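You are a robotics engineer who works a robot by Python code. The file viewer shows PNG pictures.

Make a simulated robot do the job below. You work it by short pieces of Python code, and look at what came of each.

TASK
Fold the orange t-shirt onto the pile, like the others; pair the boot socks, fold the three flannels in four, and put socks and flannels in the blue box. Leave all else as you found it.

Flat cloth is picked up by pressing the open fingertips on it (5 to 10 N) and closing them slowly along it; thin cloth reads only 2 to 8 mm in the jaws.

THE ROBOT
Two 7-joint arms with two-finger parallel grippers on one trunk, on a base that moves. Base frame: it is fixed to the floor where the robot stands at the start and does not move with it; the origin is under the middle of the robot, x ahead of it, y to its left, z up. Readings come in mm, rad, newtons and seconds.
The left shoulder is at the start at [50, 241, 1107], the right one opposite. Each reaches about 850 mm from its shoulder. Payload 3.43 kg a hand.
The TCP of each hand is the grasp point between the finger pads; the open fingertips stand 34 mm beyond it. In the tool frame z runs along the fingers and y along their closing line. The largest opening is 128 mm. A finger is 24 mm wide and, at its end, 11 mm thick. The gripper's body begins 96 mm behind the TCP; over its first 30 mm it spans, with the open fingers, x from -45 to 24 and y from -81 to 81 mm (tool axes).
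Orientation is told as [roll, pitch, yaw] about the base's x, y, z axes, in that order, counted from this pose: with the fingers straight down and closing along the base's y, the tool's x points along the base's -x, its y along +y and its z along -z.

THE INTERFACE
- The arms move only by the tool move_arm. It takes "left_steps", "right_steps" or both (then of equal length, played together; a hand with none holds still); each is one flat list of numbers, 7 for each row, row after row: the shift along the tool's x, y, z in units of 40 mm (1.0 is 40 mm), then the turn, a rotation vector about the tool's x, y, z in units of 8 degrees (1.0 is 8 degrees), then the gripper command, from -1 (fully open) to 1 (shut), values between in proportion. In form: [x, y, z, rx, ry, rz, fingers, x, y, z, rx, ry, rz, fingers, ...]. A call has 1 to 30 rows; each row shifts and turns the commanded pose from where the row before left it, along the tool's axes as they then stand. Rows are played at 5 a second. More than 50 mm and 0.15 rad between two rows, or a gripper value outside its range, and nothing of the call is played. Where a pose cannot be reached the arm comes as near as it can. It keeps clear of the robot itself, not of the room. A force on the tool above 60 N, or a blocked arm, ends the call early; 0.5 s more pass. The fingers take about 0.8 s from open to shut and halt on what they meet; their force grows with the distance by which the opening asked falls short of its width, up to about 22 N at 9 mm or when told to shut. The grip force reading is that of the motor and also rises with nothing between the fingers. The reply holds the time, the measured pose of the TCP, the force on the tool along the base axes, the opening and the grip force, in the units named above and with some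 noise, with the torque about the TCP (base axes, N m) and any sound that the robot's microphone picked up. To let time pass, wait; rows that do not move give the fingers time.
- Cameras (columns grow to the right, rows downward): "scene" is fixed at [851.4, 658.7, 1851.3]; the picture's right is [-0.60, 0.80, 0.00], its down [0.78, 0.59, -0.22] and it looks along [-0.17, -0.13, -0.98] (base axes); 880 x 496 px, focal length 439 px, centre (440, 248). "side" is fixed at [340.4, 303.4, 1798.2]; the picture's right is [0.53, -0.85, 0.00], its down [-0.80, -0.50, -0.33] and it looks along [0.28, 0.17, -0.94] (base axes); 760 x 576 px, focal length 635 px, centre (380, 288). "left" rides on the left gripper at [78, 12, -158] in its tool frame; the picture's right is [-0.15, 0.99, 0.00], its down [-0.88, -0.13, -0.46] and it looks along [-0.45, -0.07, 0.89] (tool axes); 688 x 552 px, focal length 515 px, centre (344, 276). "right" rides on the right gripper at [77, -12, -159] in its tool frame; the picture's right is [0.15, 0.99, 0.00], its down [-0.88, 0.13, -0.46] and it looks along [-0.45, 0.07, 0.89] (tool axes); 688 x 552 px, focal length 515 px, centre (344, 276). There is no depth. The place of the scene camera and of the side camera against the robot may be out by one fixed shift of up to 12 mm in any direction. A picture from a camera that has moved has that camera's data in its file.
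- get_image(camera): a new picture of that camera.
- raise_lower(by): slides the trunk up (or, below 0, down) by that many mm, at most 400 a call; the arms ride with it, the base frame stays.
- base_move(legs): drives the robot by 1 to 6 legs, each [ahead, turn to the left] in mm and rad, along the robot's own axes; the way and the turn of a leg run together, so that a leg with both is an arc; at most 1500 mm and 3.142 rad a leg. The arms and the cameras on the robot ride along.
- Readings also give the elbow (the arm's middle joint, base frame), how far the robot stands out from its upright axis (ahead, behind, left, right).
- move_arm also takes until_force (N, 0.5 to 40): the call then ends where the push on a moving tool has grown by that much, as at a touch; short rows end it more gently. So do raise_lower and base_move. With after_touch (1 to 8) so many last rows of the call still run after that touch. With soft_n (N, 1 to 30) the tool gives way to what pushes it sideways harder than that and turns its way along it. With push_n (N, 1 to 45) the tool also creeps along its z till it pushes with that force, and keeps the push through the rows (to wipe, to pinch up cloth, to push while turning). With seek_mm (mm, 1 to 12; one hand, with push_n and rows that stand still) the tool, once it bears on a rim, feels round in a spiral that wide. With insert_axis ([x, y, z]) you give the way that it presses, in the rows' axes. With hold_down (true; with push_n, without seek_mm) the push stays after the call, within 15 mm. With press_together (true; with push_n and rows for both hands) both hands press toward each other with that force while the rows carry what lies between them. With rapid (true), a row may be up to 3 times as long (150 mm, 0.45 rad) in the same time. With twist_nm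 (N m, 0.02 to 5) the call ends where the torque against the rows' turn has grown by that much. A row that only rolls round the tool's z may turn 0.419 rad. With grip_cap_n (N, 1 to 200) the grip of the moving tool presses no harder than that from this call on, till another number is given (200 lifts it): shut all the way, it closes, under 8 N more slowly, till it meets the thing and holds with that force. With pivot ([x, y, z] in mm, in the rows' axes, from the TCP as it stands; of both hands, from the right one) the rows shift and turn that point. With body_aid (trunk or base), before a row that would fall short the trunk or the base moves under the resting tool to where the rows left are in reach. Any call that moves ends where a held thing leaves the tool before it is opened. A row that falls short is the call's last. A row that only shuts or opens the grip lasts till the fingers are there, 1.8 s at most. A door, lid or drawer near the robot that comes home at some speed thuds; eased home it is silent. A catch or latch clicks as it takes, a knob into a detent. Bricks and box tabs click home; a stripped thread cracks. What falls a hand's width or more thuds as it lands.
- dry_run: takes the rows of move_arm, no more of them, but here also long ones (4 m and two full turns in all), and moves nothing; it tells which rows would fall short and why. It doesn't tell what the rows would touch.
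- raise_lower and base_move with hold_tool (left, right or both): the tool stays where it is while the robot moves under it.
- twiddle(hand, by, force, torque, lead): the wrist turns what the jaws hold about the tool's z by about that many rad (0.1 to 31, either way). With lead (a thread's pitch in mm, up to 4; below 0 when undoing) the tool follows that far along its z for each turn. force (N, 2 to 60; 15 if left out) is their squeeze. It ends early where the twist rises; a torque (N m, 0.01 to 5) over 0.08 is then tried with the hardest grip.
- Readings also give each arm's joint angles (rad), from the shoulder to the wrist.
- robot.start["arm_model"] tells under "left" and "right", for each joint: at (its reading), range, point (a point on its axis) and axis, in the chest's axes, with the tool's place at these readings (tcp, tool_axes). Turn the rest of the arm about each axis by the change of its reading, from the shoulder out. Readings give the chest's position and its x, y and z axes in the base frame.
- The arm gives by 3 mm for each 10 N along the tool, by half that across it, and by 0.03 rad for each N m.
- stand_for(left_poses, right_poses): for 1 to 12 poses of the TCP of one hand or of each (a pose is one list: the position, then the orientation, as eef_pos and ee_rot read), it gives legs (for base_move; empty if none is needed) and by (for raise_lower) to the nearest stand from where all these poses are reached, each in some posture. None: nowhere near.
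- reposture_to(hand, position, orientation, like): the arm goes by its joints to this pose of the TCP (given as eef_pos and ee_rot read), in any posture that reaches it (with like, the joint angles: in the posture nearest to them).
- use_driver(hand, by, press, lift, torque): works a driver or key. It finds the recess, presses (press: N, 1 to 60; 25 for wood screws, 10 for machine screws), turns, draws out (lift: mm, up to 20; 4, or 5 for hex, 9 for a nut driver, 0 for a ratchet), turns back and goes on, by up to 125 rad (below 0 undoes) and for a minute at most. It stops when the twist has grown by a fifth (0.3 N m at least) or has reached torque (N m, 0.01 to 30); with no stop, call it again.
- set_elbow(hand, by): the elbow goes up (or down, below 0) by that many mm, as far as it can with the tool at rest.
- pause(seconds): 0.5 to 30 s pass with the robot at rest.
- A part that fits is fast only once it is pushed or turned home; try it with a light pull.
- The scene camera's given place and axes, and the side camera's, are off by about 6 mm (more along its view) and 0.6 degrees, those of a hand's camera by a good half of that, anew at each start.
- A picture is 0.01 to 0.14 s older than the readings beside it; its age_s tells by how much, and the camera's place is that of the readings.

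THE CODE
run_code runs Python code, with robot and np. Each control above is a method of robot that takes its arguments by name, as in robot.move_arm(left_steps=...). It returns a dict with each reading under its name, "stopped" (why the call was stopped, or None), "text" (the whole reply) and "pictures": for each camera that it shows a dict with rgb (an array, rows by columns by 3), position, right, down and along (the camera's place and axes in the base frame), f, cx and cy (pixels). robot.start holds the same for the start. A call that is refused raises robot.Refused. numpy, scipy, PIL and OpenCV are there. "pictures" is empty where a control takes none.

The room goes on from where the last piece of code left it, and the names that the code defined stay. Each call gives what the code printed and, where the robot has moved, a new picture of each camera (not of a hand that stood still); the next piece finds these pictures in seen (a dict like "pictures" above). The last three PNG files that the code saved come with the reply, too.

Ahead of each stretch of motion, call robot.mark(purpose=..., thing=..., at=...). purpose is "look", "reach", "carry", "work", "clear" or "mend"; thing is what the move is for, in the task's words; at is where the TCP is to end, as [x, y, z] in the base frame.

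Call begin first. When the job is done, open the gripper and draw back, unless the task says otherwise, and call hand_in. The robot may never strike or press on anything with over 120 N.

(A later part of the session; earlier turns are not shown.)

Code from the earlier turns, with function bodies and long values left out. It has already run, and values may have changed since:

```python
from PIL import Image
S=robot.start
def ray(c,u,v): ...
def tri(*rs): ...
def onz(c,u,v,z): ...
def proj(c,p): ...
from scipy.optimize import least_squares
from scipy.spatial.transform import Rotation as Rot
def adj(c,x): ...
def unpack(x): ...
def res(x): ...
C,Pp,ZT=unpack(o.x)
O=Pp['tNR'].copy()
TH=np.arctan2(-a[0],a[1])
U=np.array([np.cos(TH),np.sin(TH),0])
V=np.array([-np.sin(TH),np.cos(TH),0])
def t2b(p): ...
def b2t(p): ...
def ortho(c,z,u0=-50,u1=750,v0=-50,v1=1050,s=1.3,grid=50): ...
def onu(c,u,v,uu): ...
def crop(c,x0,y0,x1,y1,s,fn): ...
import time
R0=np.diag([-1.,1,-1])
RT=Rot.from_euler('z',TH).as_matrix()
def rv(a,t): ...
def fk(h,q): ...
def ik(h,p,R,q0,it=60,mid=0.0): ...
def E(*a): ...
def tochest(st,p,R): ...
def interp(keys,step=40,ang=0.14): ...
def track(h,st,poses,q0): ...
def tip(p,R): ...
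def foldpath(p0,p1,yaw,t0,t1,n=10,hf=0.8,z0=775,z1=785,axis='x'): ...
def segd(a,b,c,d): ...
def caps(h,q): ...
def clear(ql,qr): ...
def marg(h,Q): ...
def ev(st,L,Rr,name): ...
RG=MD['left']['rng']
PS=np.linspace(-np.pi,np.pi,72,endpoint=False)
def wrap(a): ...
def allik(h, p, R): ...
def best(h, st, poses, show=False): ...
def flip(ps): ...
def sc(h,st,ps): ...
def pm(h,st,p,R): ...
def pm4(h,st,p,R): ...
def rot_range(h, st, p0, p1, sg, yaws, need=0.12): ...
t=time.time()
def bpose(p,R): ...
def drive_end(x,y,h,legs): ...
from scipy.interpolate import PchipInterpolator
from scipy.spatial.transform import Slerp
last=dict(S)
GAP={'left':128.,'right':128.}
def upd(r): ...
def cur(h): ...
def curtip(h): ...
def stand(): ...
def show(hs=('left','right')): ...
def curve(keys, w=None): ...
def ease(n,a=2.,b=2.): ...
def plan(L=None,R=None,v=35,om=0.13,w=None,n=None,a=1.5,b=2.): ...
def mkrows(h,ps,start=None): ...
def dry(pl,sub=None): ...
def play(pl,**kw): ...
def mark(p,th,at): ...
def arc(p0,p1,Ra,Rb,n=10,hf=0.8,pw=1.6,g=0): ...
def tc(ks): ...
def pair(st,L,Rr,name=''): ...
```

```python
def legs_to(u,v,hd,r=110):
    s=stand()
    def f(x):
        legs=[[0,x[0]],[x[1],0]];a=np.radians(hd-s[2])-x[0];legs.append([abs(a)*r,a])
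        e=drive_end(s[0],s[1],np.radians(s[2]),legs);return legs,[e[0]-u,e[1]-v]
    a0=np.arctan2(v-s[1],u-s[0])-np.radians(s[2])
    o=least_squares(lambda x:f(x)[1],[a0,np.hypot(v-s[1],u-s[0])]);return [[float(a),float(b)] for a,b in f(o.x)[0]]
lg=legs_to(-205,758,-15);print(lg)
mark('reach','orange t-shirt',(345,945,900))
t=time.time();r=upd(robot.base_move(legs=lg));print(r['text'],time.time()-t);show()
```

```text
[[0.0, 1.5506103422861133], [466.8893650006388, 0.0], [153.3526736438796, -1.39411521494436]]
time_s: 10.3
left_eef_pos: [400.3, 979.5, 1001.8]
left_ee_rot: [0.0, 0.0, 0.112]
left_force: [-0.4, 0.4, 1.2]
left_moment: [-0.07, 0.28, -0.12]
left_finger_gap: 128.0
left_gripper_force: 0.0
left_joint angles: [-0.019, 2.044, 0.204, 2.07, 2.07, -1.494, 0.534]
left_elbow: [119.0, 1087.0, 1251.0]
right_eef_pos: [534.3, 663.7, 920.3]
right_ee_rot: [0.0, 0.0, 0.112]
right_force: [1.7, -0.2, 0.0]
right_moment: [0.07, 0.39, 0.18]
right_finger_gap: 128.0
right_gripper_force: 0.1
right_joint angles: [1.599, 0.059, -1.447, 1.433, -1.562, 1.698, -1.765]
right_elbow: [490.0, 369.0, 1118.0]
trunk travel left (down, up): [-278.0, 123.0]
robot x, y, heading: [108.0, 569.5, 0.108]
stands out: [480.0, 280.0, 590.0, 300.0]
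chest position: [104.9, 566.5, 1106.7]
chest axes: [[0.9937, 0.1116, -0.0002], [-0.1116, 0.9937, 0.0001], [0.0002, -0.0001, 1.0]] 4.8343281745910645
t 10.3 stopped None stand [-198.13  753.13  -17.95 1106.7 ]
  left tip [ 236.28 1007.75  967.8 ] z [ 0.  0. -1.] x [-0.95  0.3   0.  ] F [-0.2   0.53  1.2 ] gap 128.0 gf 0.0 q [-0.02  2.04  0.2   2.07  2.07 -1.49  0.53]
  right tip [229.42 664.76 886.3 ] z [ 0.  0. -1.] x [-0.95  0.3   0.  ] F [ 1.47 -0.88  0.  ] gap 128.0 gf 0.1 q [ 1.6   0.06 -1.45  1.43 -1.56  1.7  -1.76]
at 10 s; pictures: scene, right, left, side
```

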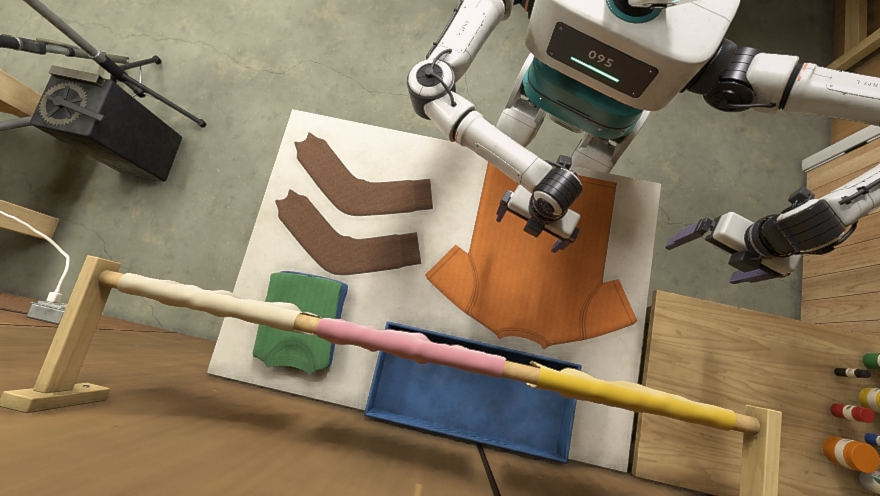

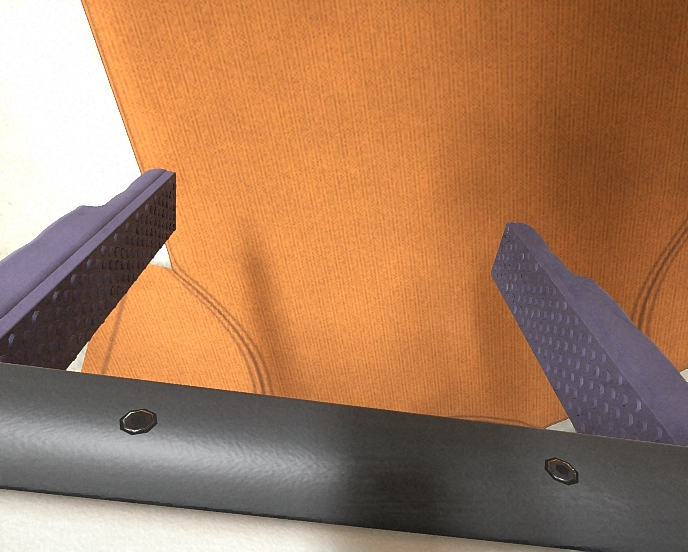

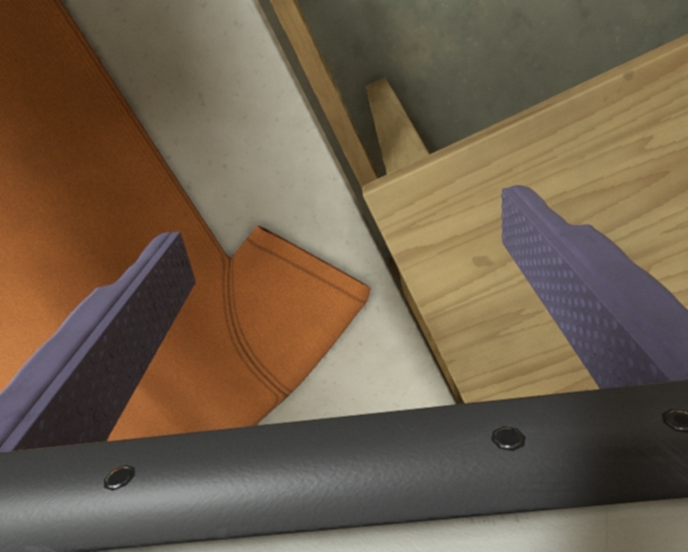

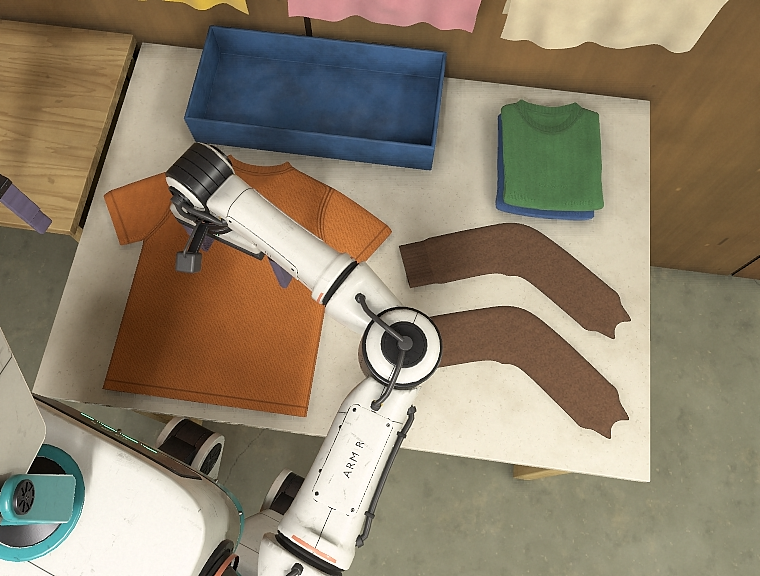

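```python
def cam(n,src=None):
    c=(src or seen)[n]
    if n in('scene','side'):
        d=dict(C[n]);d['rgb']=c['rgb'];return d
    return c
def px(n,u,v,z): return b2t(onz(cam(n),u,v,z))
for z in(772,775,778):
    print(z,px('left',370,290,z),px('left',259,226,z),px('left',230,258,z),px('right',171,267,z))
print('map',b2t(Pp['slLtop']),b2t(Pp['slLbot']),b2t(Pp['pitL']),b2t(Pp['pitR']))
st=stand()
o=pair(st,arc((345,945,775),(345,665,790),E('z',-58,'x',-20),E('z',-100,'x',20,'y',-20)),arc((75,870,775),(75,740,790),E('z',-90,'x',15),E('z',-90,'x',45)),'Lf')
print(o['left'][0][1][[0,5,10]],o['right'][1][1][[0,5,10]])
o2=pair(st,arc((345,481,775),(345,761,790),E('z',-122,'x',-20,'y',-12),E('z',-80,'x',-50)),arc((75,556,775),(75,686,790),E('z',-90,'x',25),E('z',-90,'x',-20)),'Rf')
print(o2['left'][0][1][[0,5,10]],o2['right'][1][1][[0,5,10]])
La=arc((345,945,775),(345,665,790),E('z',-58,'x',-20),E('z',-100,'x',20,'y',-20));Ra=arc((75,870,775),(75,740,790),E('z',-90,'x',15),E('z',-90,'x',45))
dry(plan(L=[(La[0][0]+[0,0,50],La[0][1],44)]+La,R=[(Ra[0][0]+[0,0,50],Ra[0][1],44)]+Ra,w=[300,50]+[30]*10));
```

```text
772 [366.53 968.77 772.  ] [273.7  913.08 772.  ] [287.72 876.93 772.  ] [281.8  540.45 772.  ]
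775 [364.98 969.34 775.  ] [272.87 914.08 775.  ] [286.78 878.21 775.  ] [280.53 541.79 775.  ]
778 [363.43 969.91 778.  ] [272.04 915.08 778.  ] [285.84 879.49 778.  ] [279.26 543.14 778.  ]
map [365.51 974.79 775.11] [273.91 917.63 775.77] [288.11 882.76 774.53] [288.46 545.46 775.53]
Lf {'left': [0.41, 0.04, 0.04, 0.41], 'right': [-0.01, 0.19, 0.19, -0.01]} clear 16.684670363503173
[[ 1.35  1.3  -1.55  1.69  1.77 -1.17 -0.38]
 [ 2.02  0.69 -2.01  1.71  1.78 -1.39 -0.1 ]
 [ 1.64  0.01 -1.94  1.22  1.41 -1.59 -0.14]] [[ 1.19 -0.21 -1.55  1.74 -1.93  1.47  0.03]
 [ 1.21  0.2  -1.41  2.08 -1.81  1.29 -0.06]
 [ 0.96  0.62 -1.38  2.14 -1.71  0.97 -0.53]]
Rf {'left': [0.43, 0.43, 0.43, 0.43], 'right': [-0.05, 0.24, 0.24, -0.05]} clear 69.03433161355434
[[ 1.39  0.03 -1.57  1.07  1.28 -1.1  -0.77]
 [ 1.52  0.65 -1.46  1.6   1.67 -1.07 -0.57]
 [ 0.93  1.08 -1.18  1.64  2.02 -0.84 -0.9 ]] [[ 1.47  0.96 -1.77  2.17 -1.49  1.04 -0.75]
 [ 1.65  0.42 -1.65  2.19 -1.53  1.45 -0.13]
 [ 1.54 -0.16 -1.75  1.81 -1.61  1.76  0.1 ]]
dry 32 rows: left hand would fall short: row 13, 14, 15, 16 (row 13: joint 1, 2 at its end (1 is at the shoulder); short by 21.0 mm and 0.07 rad; no clear posture reaches the last pose from here; it does with the base 200.0 mm ahead and 0.0 to the left; it does with the tool turned by [-0.471, 0.227, 0.035] rad about the base axes; with body_aid the robot looks for a place from which the rows are in reach)
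at 10 s; pictures: scene, side
```

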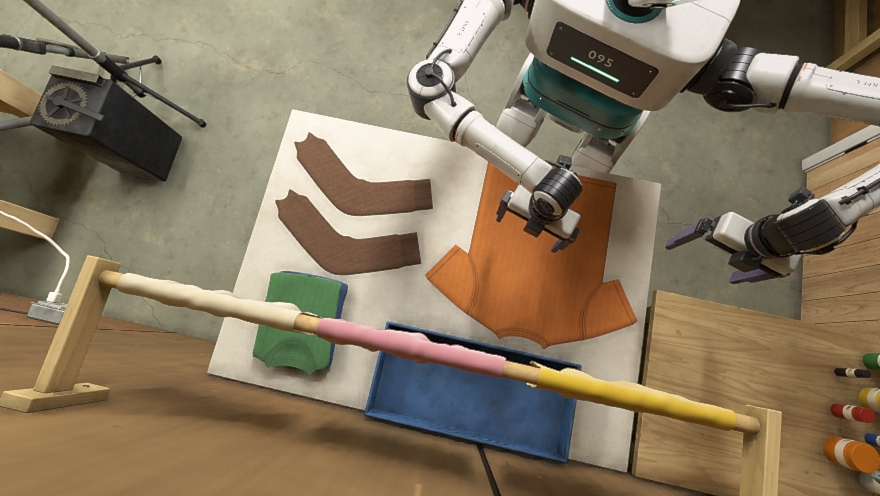

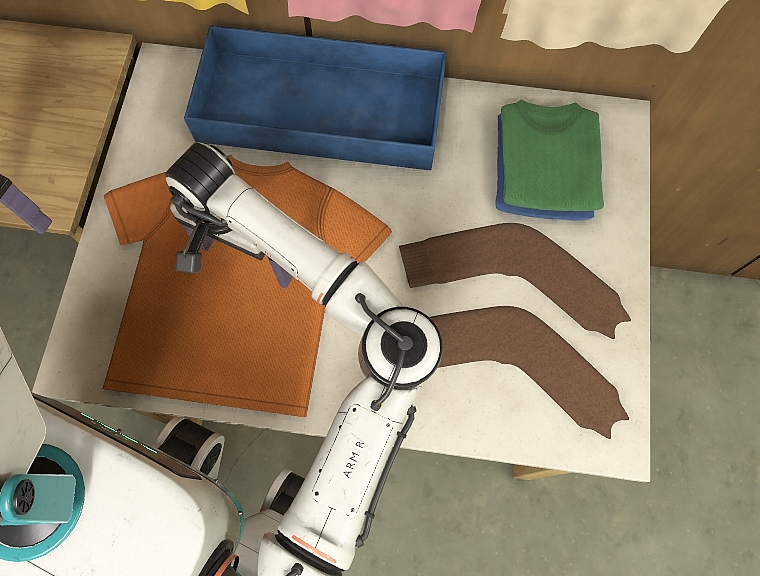

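```python
sh=-4*V-1.5*U;O=O+sh
for n in('scene','side'): C[n]['position']=C[n]['position']+sh
RL=E('z',-58);RR=E('z',-90,'x',14)
pL=np.array([341,943,786.]);pR=np.array([60,873,788.])
mark('reach','orange t-shirt',tip(pL,RL)[0])
bp=bpose(*tip(pL+[0,0,70],RL))
r=upd(robot.reposture_to(hand='left',position=bp[:3],orientation=bp[3:],like=[1.45,1.0,-1.6,1.6,1.6,-1.45,-0.3]));show()
pl=plan(L=[(pL+[0,0,35],RL,50),(pL,RL,44)],R=[(pR+[25,-30,50],RR,50),(pR,RR,44)],w=[300,80])
d=dry(pl)
if 'fall short' not in d['text']: play(pl);show()
```

```text
t 13.8 stopped None stand [-196.63  757.13  -17.95 1106.7 ]
  left tip [340.86 943.2  855.5 ] z [ 0.  0. -1.] x [-0.53  0.85  0.  ] F [-1.07 -0.18  0.9 ] gap 128.0 gf 0.1 q [ 1.55  1.1  -1.49  1.75  1.57 -1.64 -0.05]
  right tip [230.83 668.8  886.3 ] z [ 0.  0. -1.] x [-0.95  0.3   0.  ] F [ 1.34  1.04 -0.8 ] gap 128.0 gf 0.0 q [ 1.6   0.06 -1.45  1.43 -1.56  1.7  -1.76]
dry 15 rows: every row is in reach
["left joints allow a turn about the tool's z of: [2.793, -2.967]", "right joints allow a turn about the tool's z of: [2.967, -1.222]"]
miss {'left': [0.2, -0.2, 0.0], 'right': [0.0, 0.2, -0.6]}
t 17.1 stopped None stand [-196.63  757.13  -17.95 1106.8 ]
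  left tip [341.16 942.78 786.  ] z [-0.  0. -1.] x [-0.53  0.85  0.  ] F [ 0.38 -0.61  2.2 ] gap 44.2 gf 0.1 q [ 1.42  1.09 -1.53  1.74  1.49 -1.49 -0.06]
  right tip [ 60.03 873.24 787.42] z [-0.    0.24 -0.97] x [-0.    0.97  0.24] F [2.07 0.71 0.  ] gap 44.9 gf 0.3 q [ 1.37 -0.23 -1.63  1.77 -1.8   1.35  0.12]
at 17 s; pictures: scene, right, left, side
```

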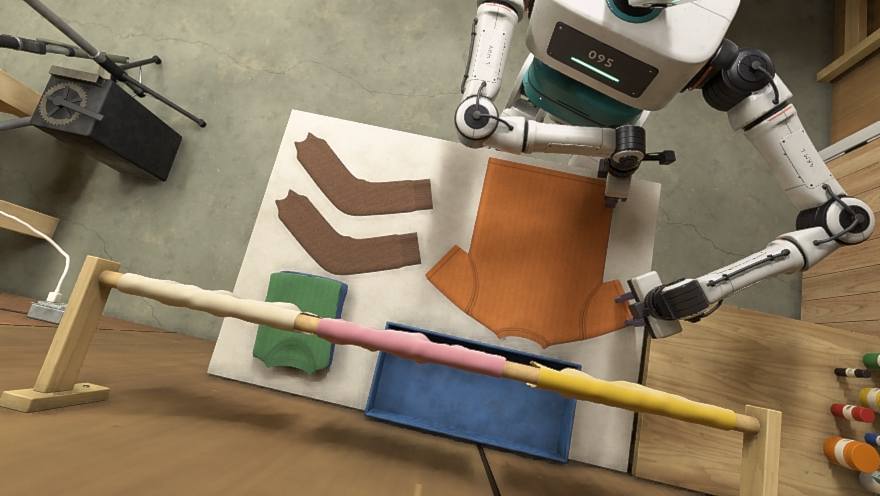

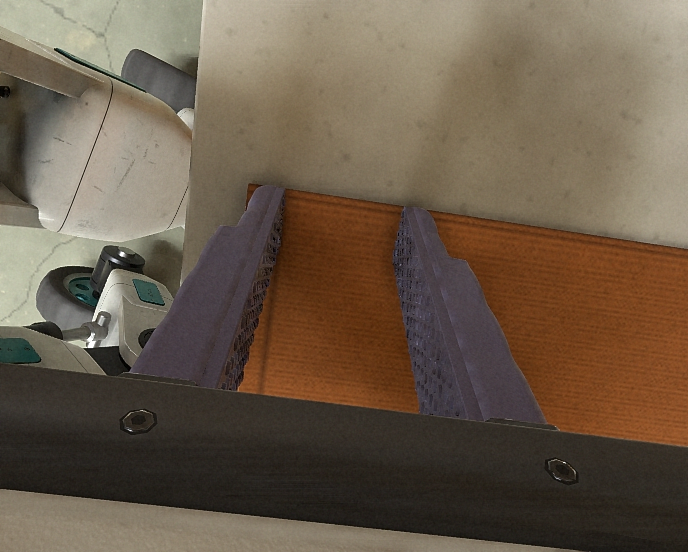

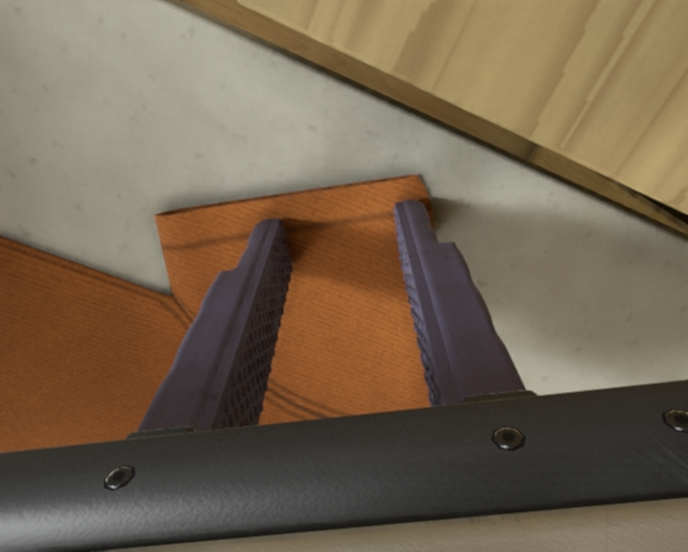

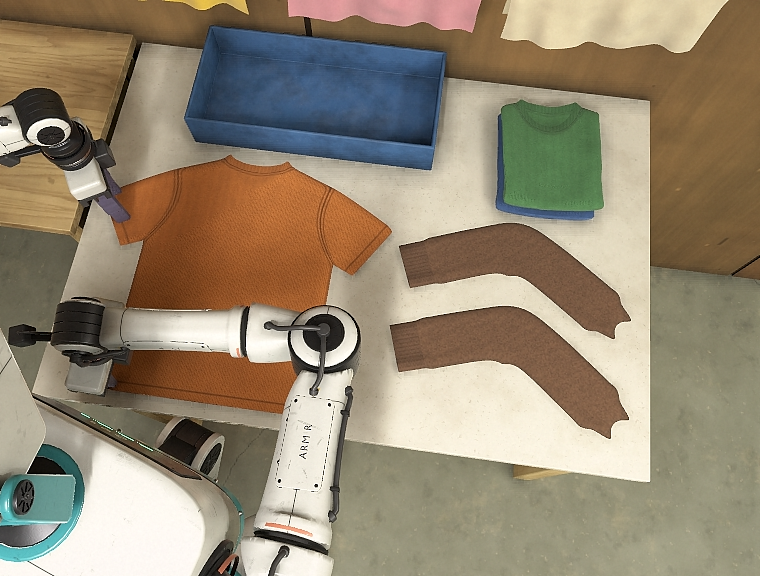

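```python
def still(hs,n): return {h:[(*curtip(h),GAP[h])]*n for h in hs}
mark('reach','orange t-shirt',cur('left')[0]-[0,0,12])
r=play(still(['left','right'],5),push_n=7);show();print(r['text'])
```

```text
["left joints allow a turn about the tool's z of: [2.793, -2.967]", "right joints allow a turn about the tool's z of: [2.967, -1.047]"]
miss {'left': [-0.3, -0.1, -3.6], 'right': [-0.1, 1.2, -2.5]}
t 18.4 stopped None stand [-196.54  757.09  -17.95 1106.9 ]
  left tip [340.89 942.68 782.4 ] z [-0.  0. -1.] x [-0.53  0.85  0.  ] F [0.26 0.1  7.4 ] gap 44.2 gf 0.1 q [ 1.41  1.09 -1.53  1.73  1.48 -1.48 -0.06]
  right tip [ 59.96 874.4  784.92] z [-0.    0.24 -0.97] x [-0.    0.97  0.24] F [ 2.01 -0.9   5.9 ] gap 44.9 gf 0.0 q [ 1.36 -0.23 -1.64  1.77 -1.8   1.35  0.12]
time_s: 18.4
left_eef_pos: [522.7, 958.6, 816.4]
left_ee_rot: [0.0, 0.002, -0.595]
left_force: [0.2, 0.2, 7.4]
left_mean force: [0.57, -0.05, 3.75]
left_moment: [0.15, 0.09, -0.21]
left_finger_gap: 44.2
left_gripper_force: 0.1
left_joint angles: [1.408, 1.089, -1.532, 1.731, 1.48, -1.48, -0.061]
left_elbow: [256.0, 1093.0, 1082.0]
right_eef_pos: [297.6, 773.9, 817.9]
right_ee_rot: [0.0, 0.246, -1.147]
right_force: [2.2, 0.0, 5.9]
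right_mean force: [2.29, 0.11, 4.15]
right_moment: [-0.27, 0.19, 0.02]
right_finger_gap: 44.9
right_gripper_force: 0.0
right_joint angles: [1.361, -0.232, -1.637, 1.766, -1.801, 1.349, 0.12]
right_elbow: [460.0, 455.0, 1044.0]
left joints allow a turn about the tool's z of: [2.793, -2.967]
right joints allow a turn about the tool's z of: [2.967, -1.047]
trunk travel left (down, up): [-278.0, 123.0]
robot x, y, heading: [108.1, 569.5, 0.108]
stands out: [520.0, 280.0, 570.0, 300.0]
chest position: [104.5, 566.1, 1106.9]
chest axes: [[0.9938, 0.1115, 0.0005], [-0.1115, 0.9938, 0.0005], [-0.0005, -0.0005, 1.0]]
at 18 s; pictures: scene, left, side
```

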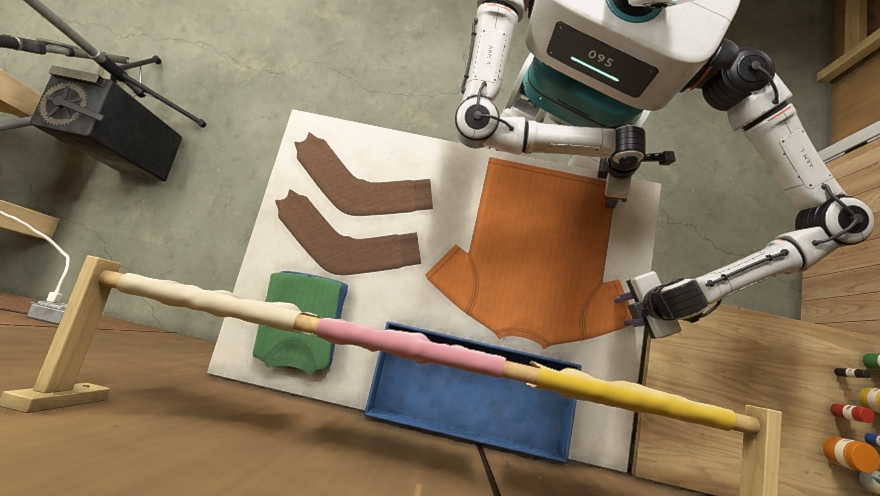

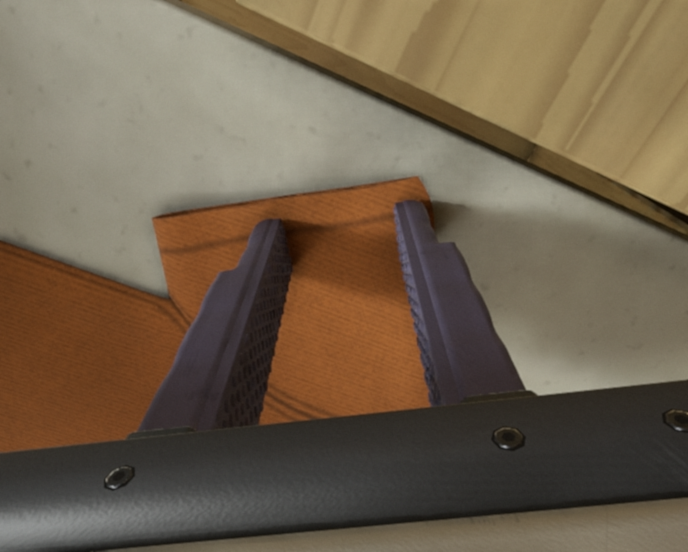

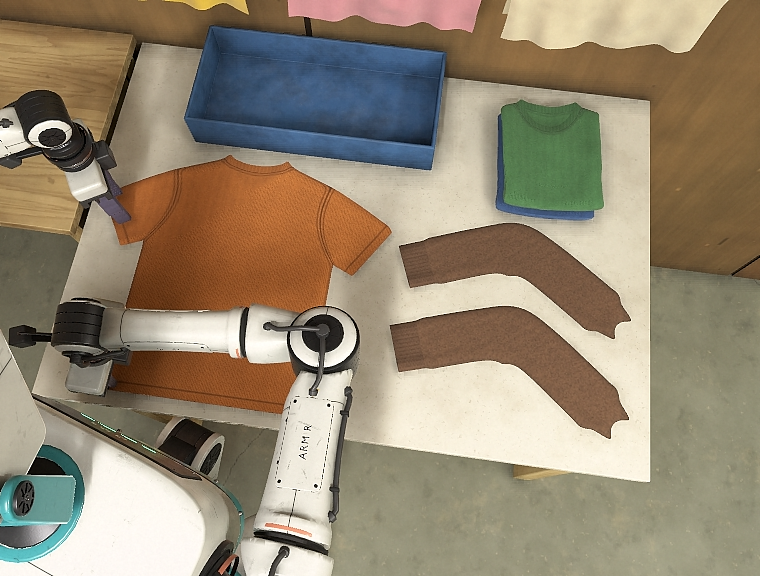

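```python
for z in(775,778,781,784): print(z,px('left',153,217,z),px('left',169,298,z))
def pinch(sh,n=8,push=7,pre=0,hold=3):
    pl={}
    for h,d in sh.items():
        p,R=curtip(h);g=GAP[h]
        pl[h]=[(p,R,g)]*pre+[(p+np.array(d,float)*s,R,g*(1-s)) for s in np.arange(1,n+1)/n]+[(p+np.array(d,float),R,0)]*hold
    r=play(pl,push_n=push);show(list(sh));return r
t=time.time();pinch({'left':(0,0,0),'right':(16,0,0)});print(time.time()-t)
```

```text
775 [267.8  914.69 775.  ] [283.56 879.85 775.  ]
778 [268.44 916.18 778.  ] [283.96 881.87 778.  ]
781 [269.08 917.68 781.  ] [284.37 883.89 781.  ]
784 [269.72 919.18 784.  ] [284.77 885.91 784.  ]
["left joints allow a turn about the tool's z of: [2.793, -2.967]", "right joints allow a turn about the tool's z of: [2.967, -2.967]"]
miss {'left': [-0.1, -0.6, 0.0], 'right': [-1.2, 1.2, 0.0]}
t 20.7 stopped None stand [-196.63  757.13  -17.95 1106.8 ]
  left tip [340.81 942.1  782.4 ] z [-0. -0. -1.] x [-0.52  0.85 -0.  ] F [-1.18 -1.66  7.9 ] gap 5.7 gf 3.5 q [ 1.41  1.09 -1.53  1.73  1.48 -1.48 -0.07]
  right tip [ 74.73 875.56 784.92] z [-0.    0.24 -0.97] x [-0.    0.97  0.24] F [-0.73  1.31  8.2 ] gap 6.2 gf 2.9 q [ 1.36 -0.23 -1.63  1.71 -1.79  1.34  0.07]
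35.39312028884888
at 21 s; pictures: scene, right, left, side
```

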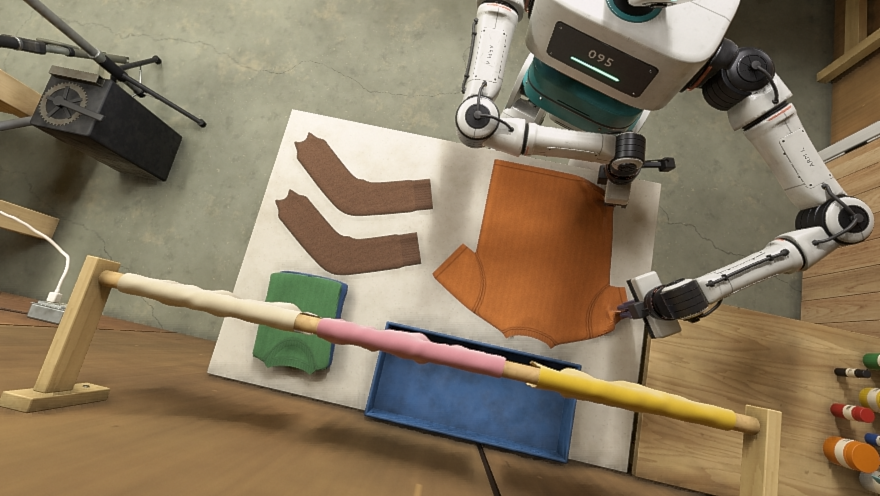

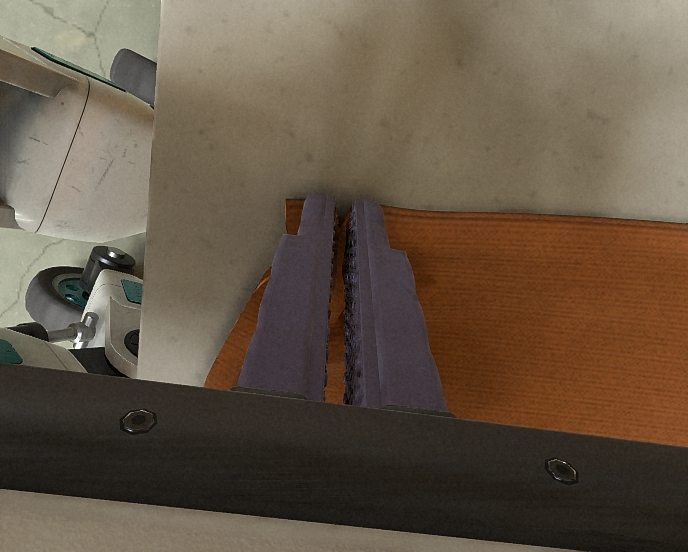

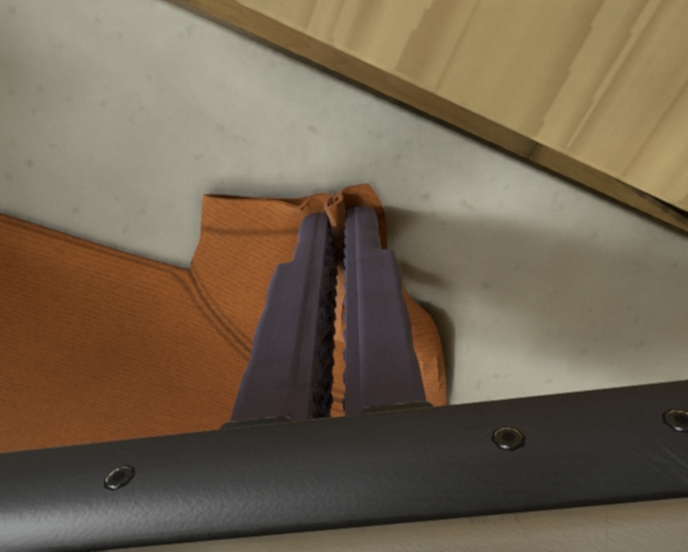

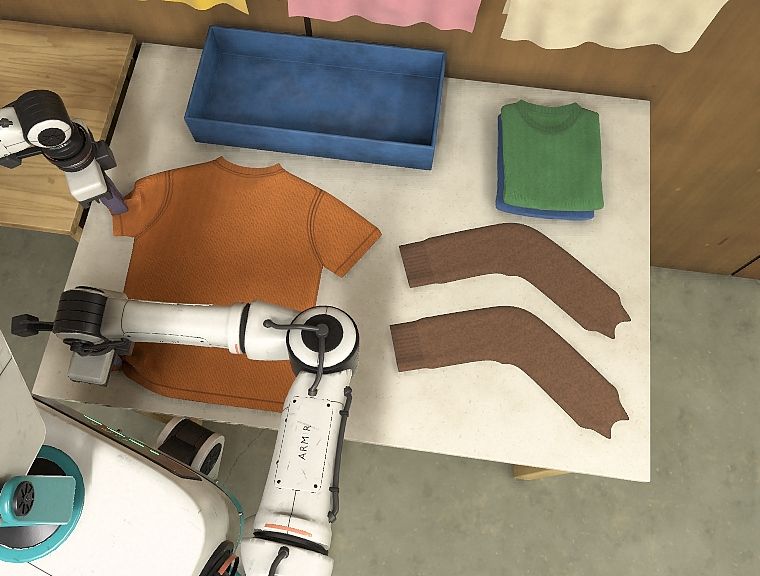

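```python
for n in('scene','side'): C[n]['position']=C[n]['position']+[0,0,6.5]
ZT=779.
def top(z=ZT+2,box=(-30,560,400,1020),s=1.3,src=None,fn='top.png',names=('side','scene')):
    ims=[ortho(cam(n,src),z,*box,s=s) for n in names];Image.fromarray(np.hstack(ims)).save(fn)
top()
```

```text
at 21 s; pictures: top.png
```

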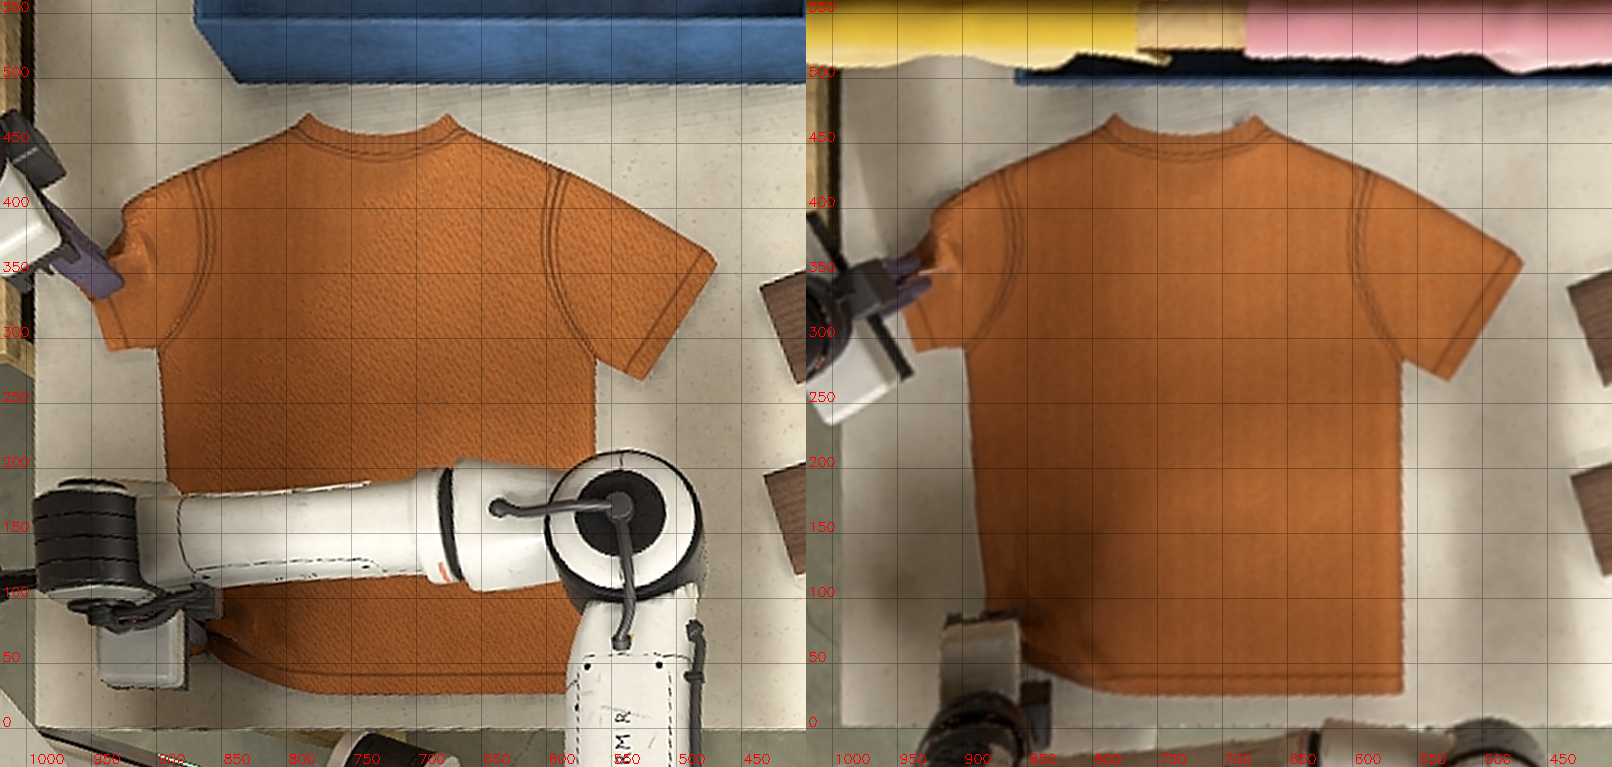

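```python
pL,RL=curtip('left');pR,RR=curtip('right')
La=arc(pL,(338,688,797),RL,E('z',-105,'x',25,'y',-15),hf=0.85,pw=1.8);Ra=arc(pR,(73,757,799),RR,E('z',-90,'x',52),hf=0.85,pw=1.8)
pl=plan(L=La[1:],R=Ra[1:],w=[1.5,1.2,1,1,1,1,1,1,1.2,1.5],v=22)
d=dry(pl)
if 'fall short' not in d['text']:
    mark('work','orange t-shirt',tip(*La[-1][:2])[0]);play(pl);show()
```

```text
dry 20 rows: every row is in reach
["left joints allow a turn about the tool's z of: [2.618, -3.491]", "right joints allow a turn about the tool's z of: [3.665, -2.269]"]
miss {'left': [1.5, 0.9, -2.2], 'right': [1.7, -0.5, -1.1]}
t 25.3 stopped None stand [-196.63  757.13  -17.95 1106.6 ]
  left tip [339.48 688.91 794.79] z [ 0.23  0.43 -0.87] x [0.14 0.87 0.46] F [-1.9   1.62  3.9 ] gap 5.5 gf 3.3 q [ 1.56  0.01 -1.83  1.12  1.37 -1.74 -0.35]
  right tip [ 74.67 756.46 797.91] z [ 0.    0.79 -0.61] x [-0.    0.61  0.79] F [0.03 2.51 3.5 ] gap 3.4 gf 22.3 q [ 0.98  0.65 -1.45  2.12 -1.6   0.81 -0.65]
at 25 s; pictures: scene, right, left, side
```

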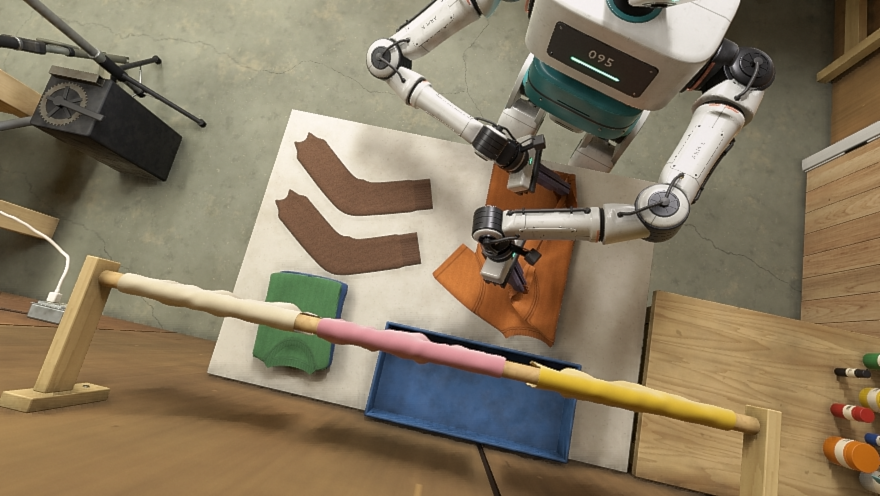

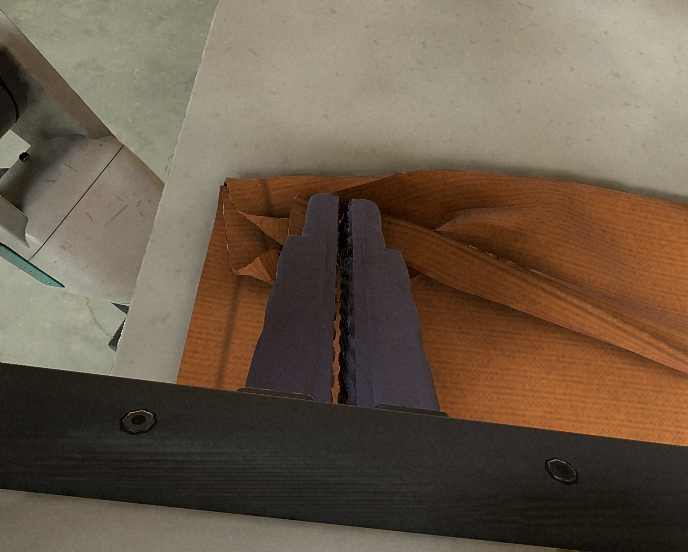

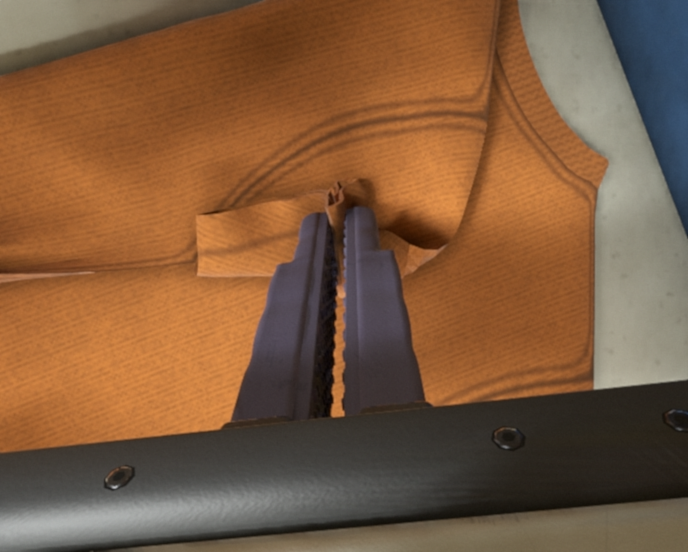

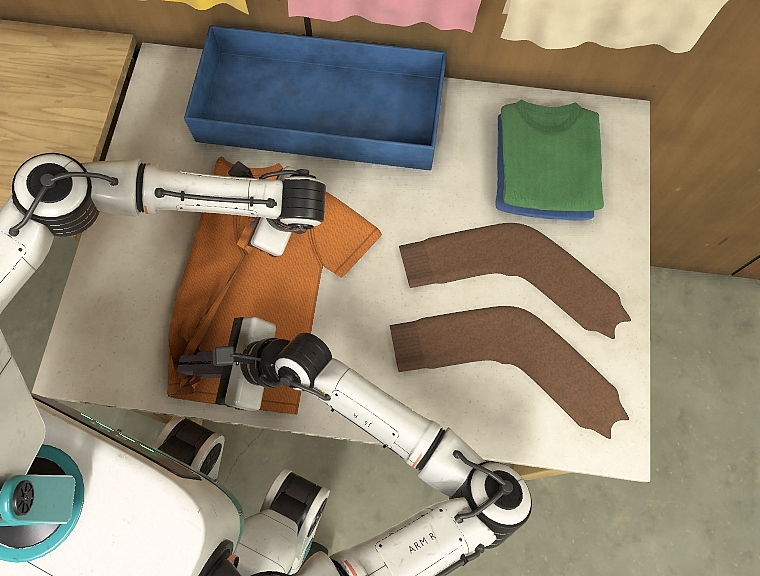

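```python
top(box=(-30,520,540,900),s=2.0)
```

```text
at 25 s; pictures: top.png
```

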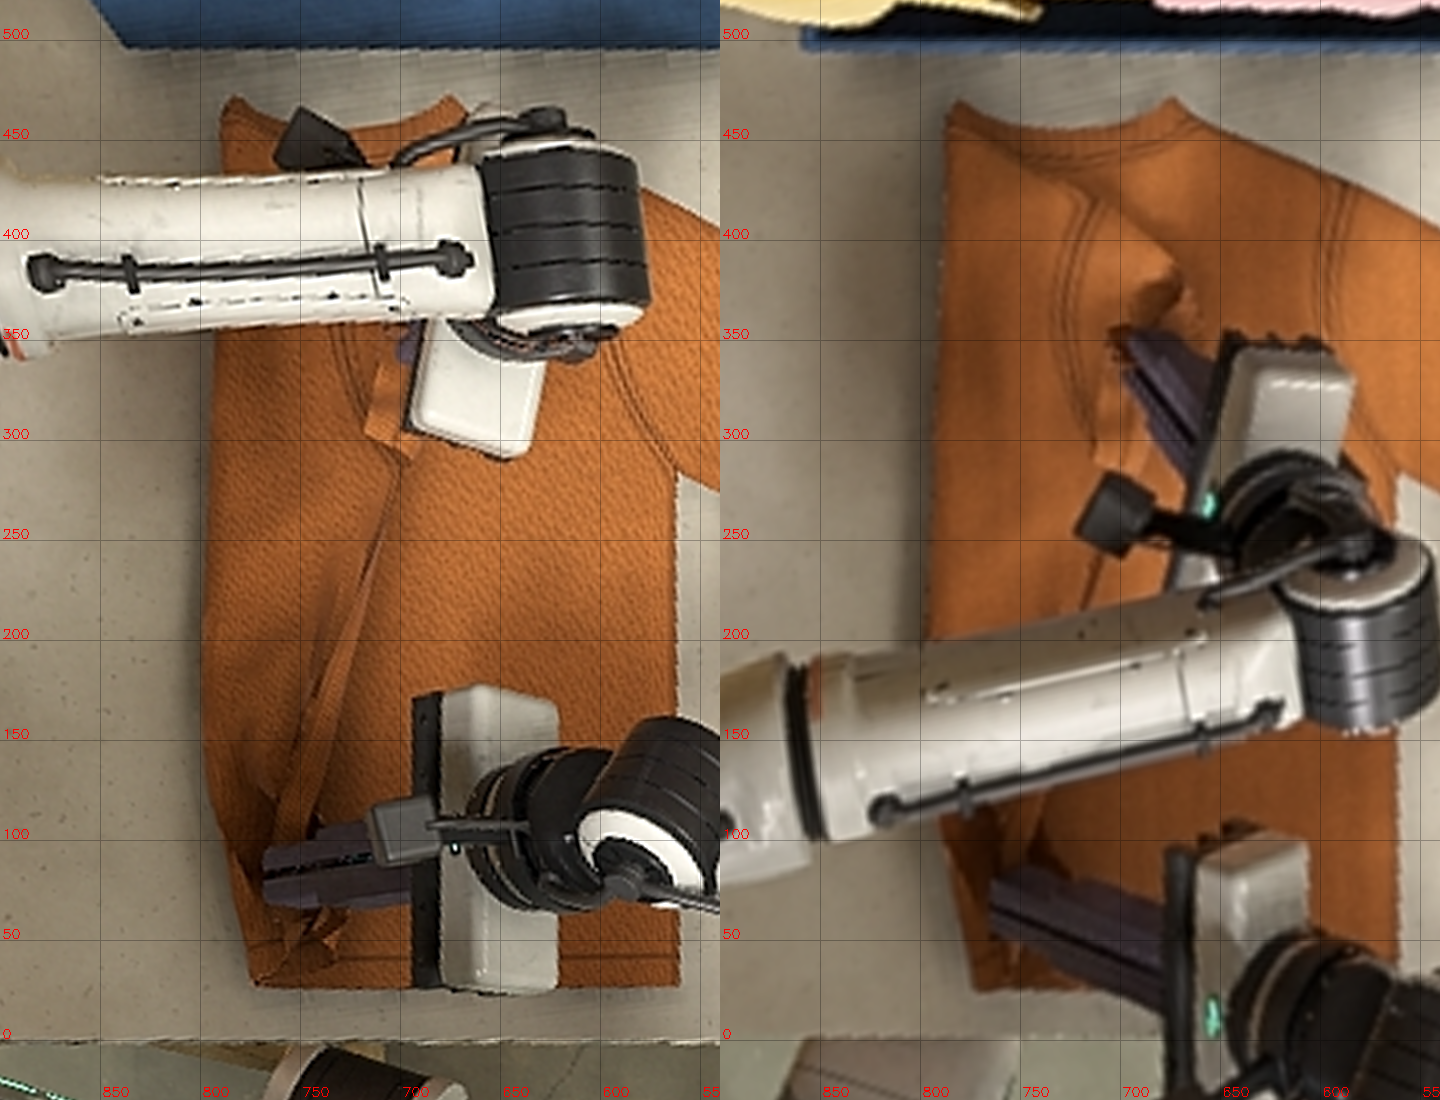

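```python
pL,RL=curtip('left');pR,RR=curtip('right')
L=[((340,740,870),E('z',-100,'x',28,'y',-12),0),((340,822,905),E('z',-92,'x',45,'y',-5),0)]
R_=[((72,785,830),E('z',-90,'x',65),0),((72,826,843),E('z',-90,'x',78),0)]
pl=plan(L=L,R=R_,w=[1,1],v=22)
d=dry(pl)
if 'fall short' not in d['text']:
    mark('mend','orange t-shirt',tip(*L[-1][:2])[0]);r=play(pl);show();top(box=(-30,520,540,900),s=2.0,src=r['pictures'])
```

```text
dry 11 rows: every row is in reach
["left joints allow a turn about the tool's z of: [2.618, -3.316]", "right joints allow a turn about the tool's z of: [6.109, -1.92]"]
miss {'left': [-0.1, -0.0, -0.9], 'right': [-0.1, -0.2, -1.0]}
t 28.0 stopped None stand [-196.63  757.13  -17.95 1106.4 ]
  left tip [339.9  821.98 904.14] z [ 0.06  0.71 -0.7 ] x [-0.03  0.71  0.71] F [-1.16  1.07 -0.3 ] gap 5.5 gf 2.7 q [ 1.87  0.1  -2.14  1.2   1.75 -1.94 -0.35]
  right tip [ 71.91 825.79 842.02] z [-0.    0.98 -0.21] x [0.01 0.21 0.98] F [-0.28  3.52 -0.7 ] gap 3.4 gf 22.6 q [ 0.67  0.55 -1.3   1.98 -1.23  0.64 -1.16]
at 28 s; pictures: scene, right, left, side, top.png
```

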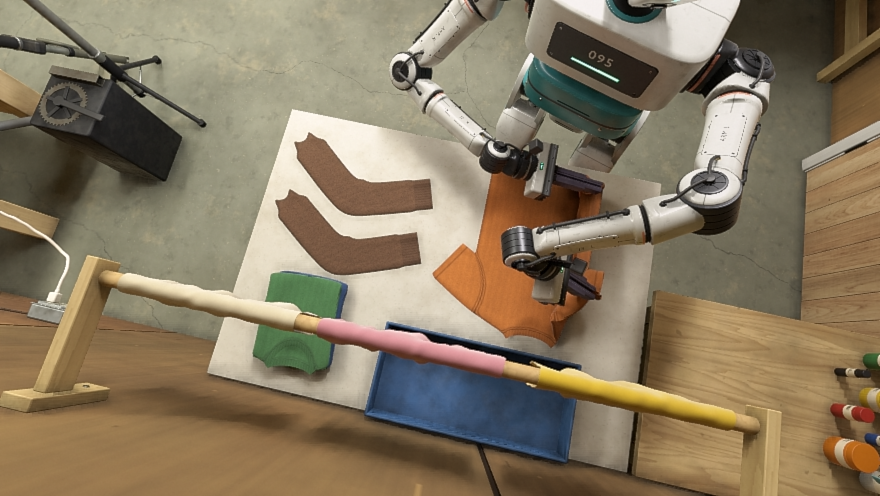

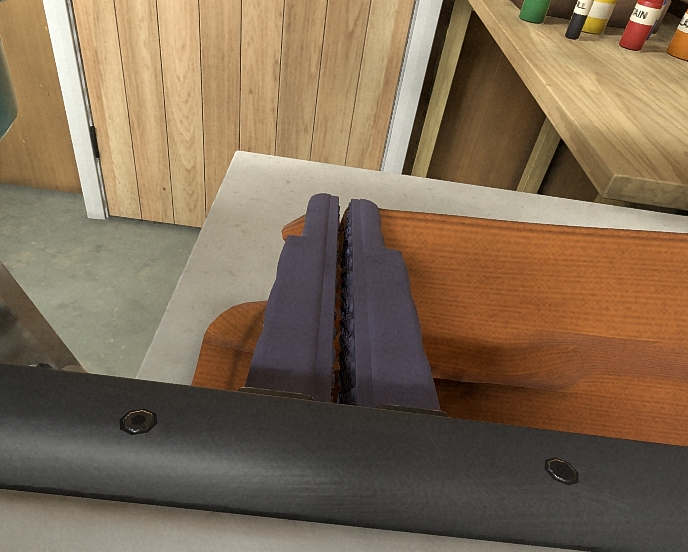

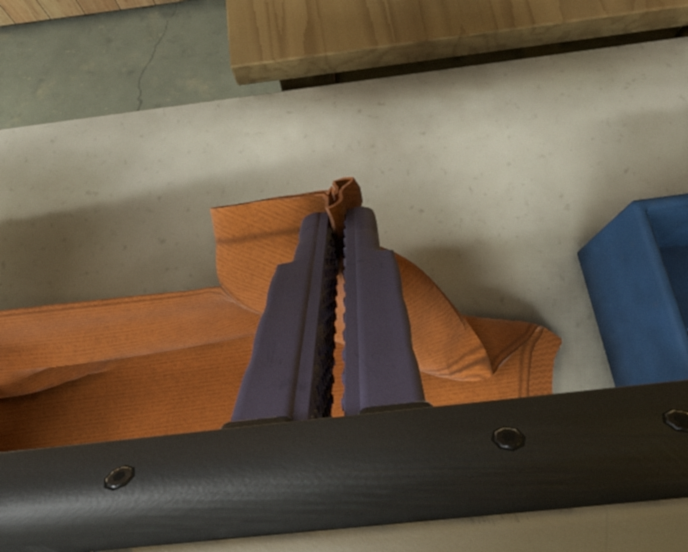

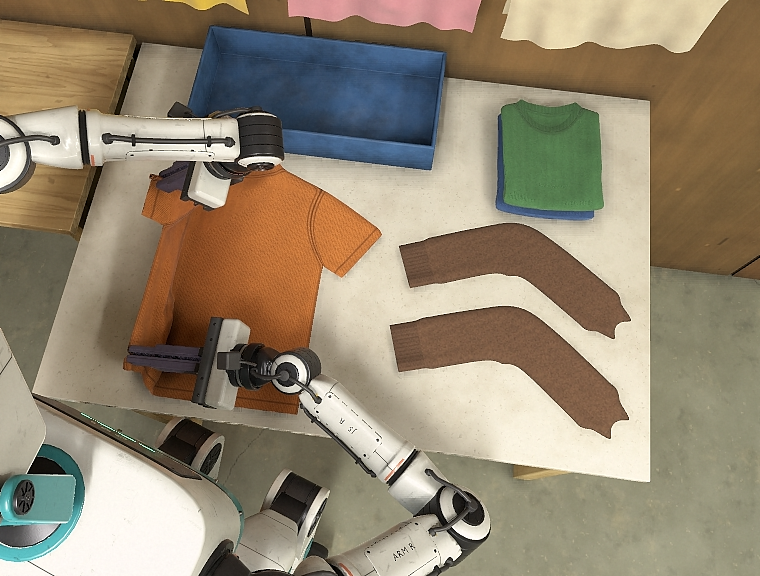

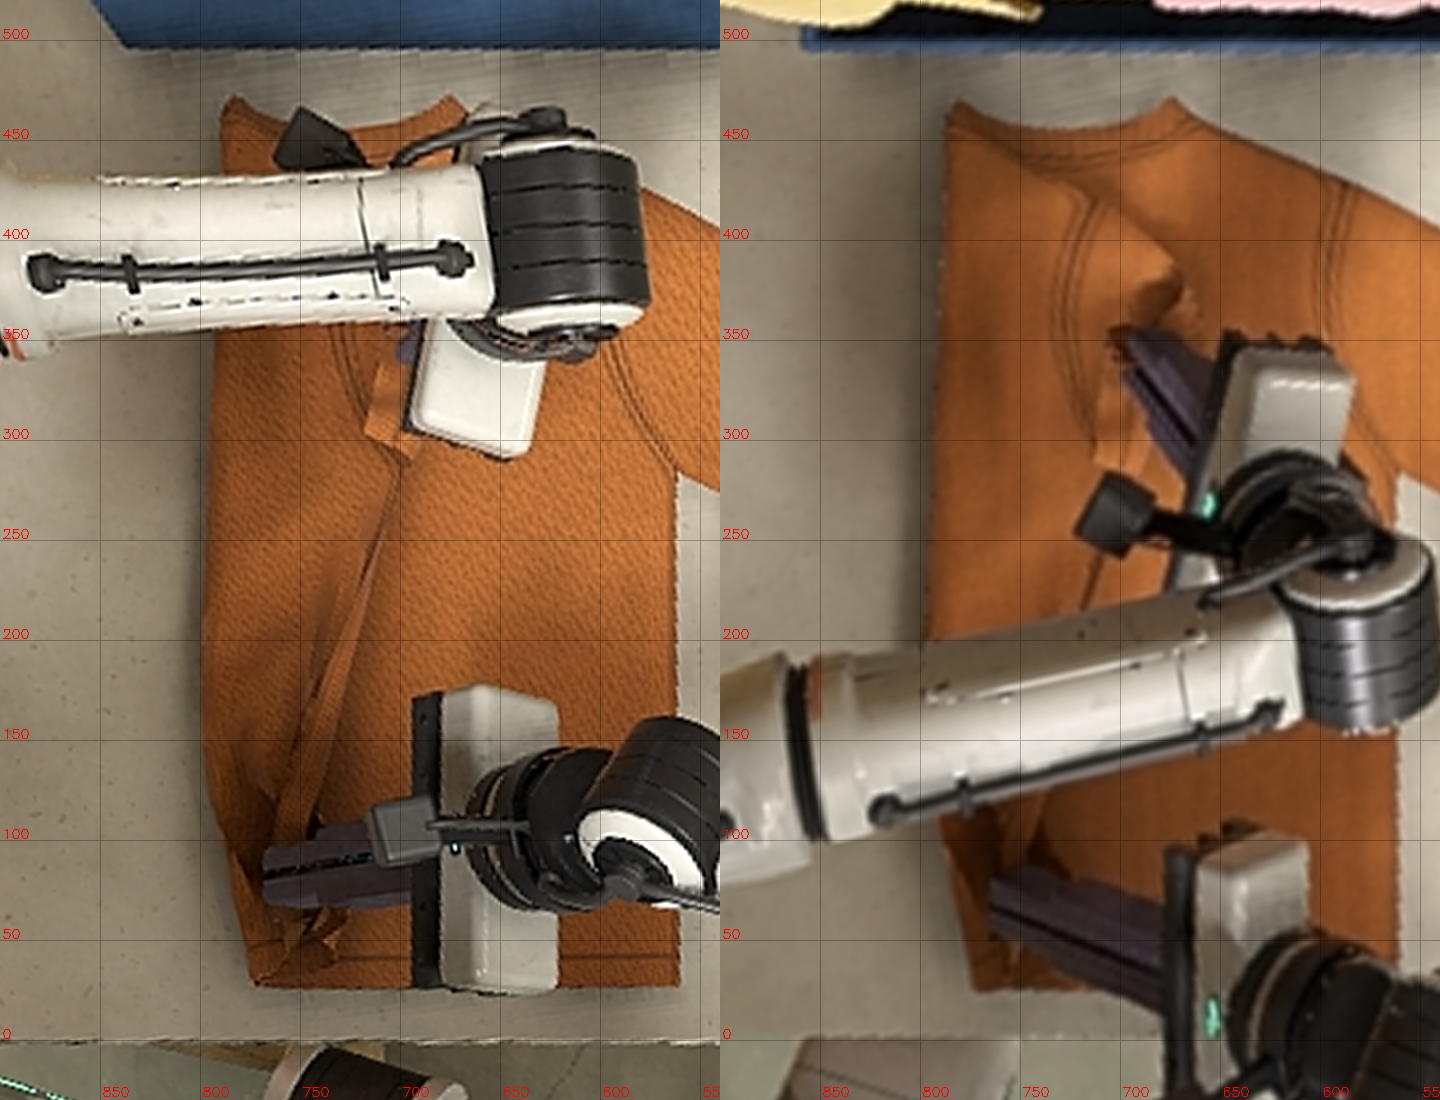

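```python
top(box=(-30,520,540,900),s=2.0)
crop(seen['side'],110,140,330,420,4,'a.png');crop(seen['scene'],480,150,640,360,5,'b.png')
```

```text
at 28 s; pictures: top.png, a.png, b.png
```

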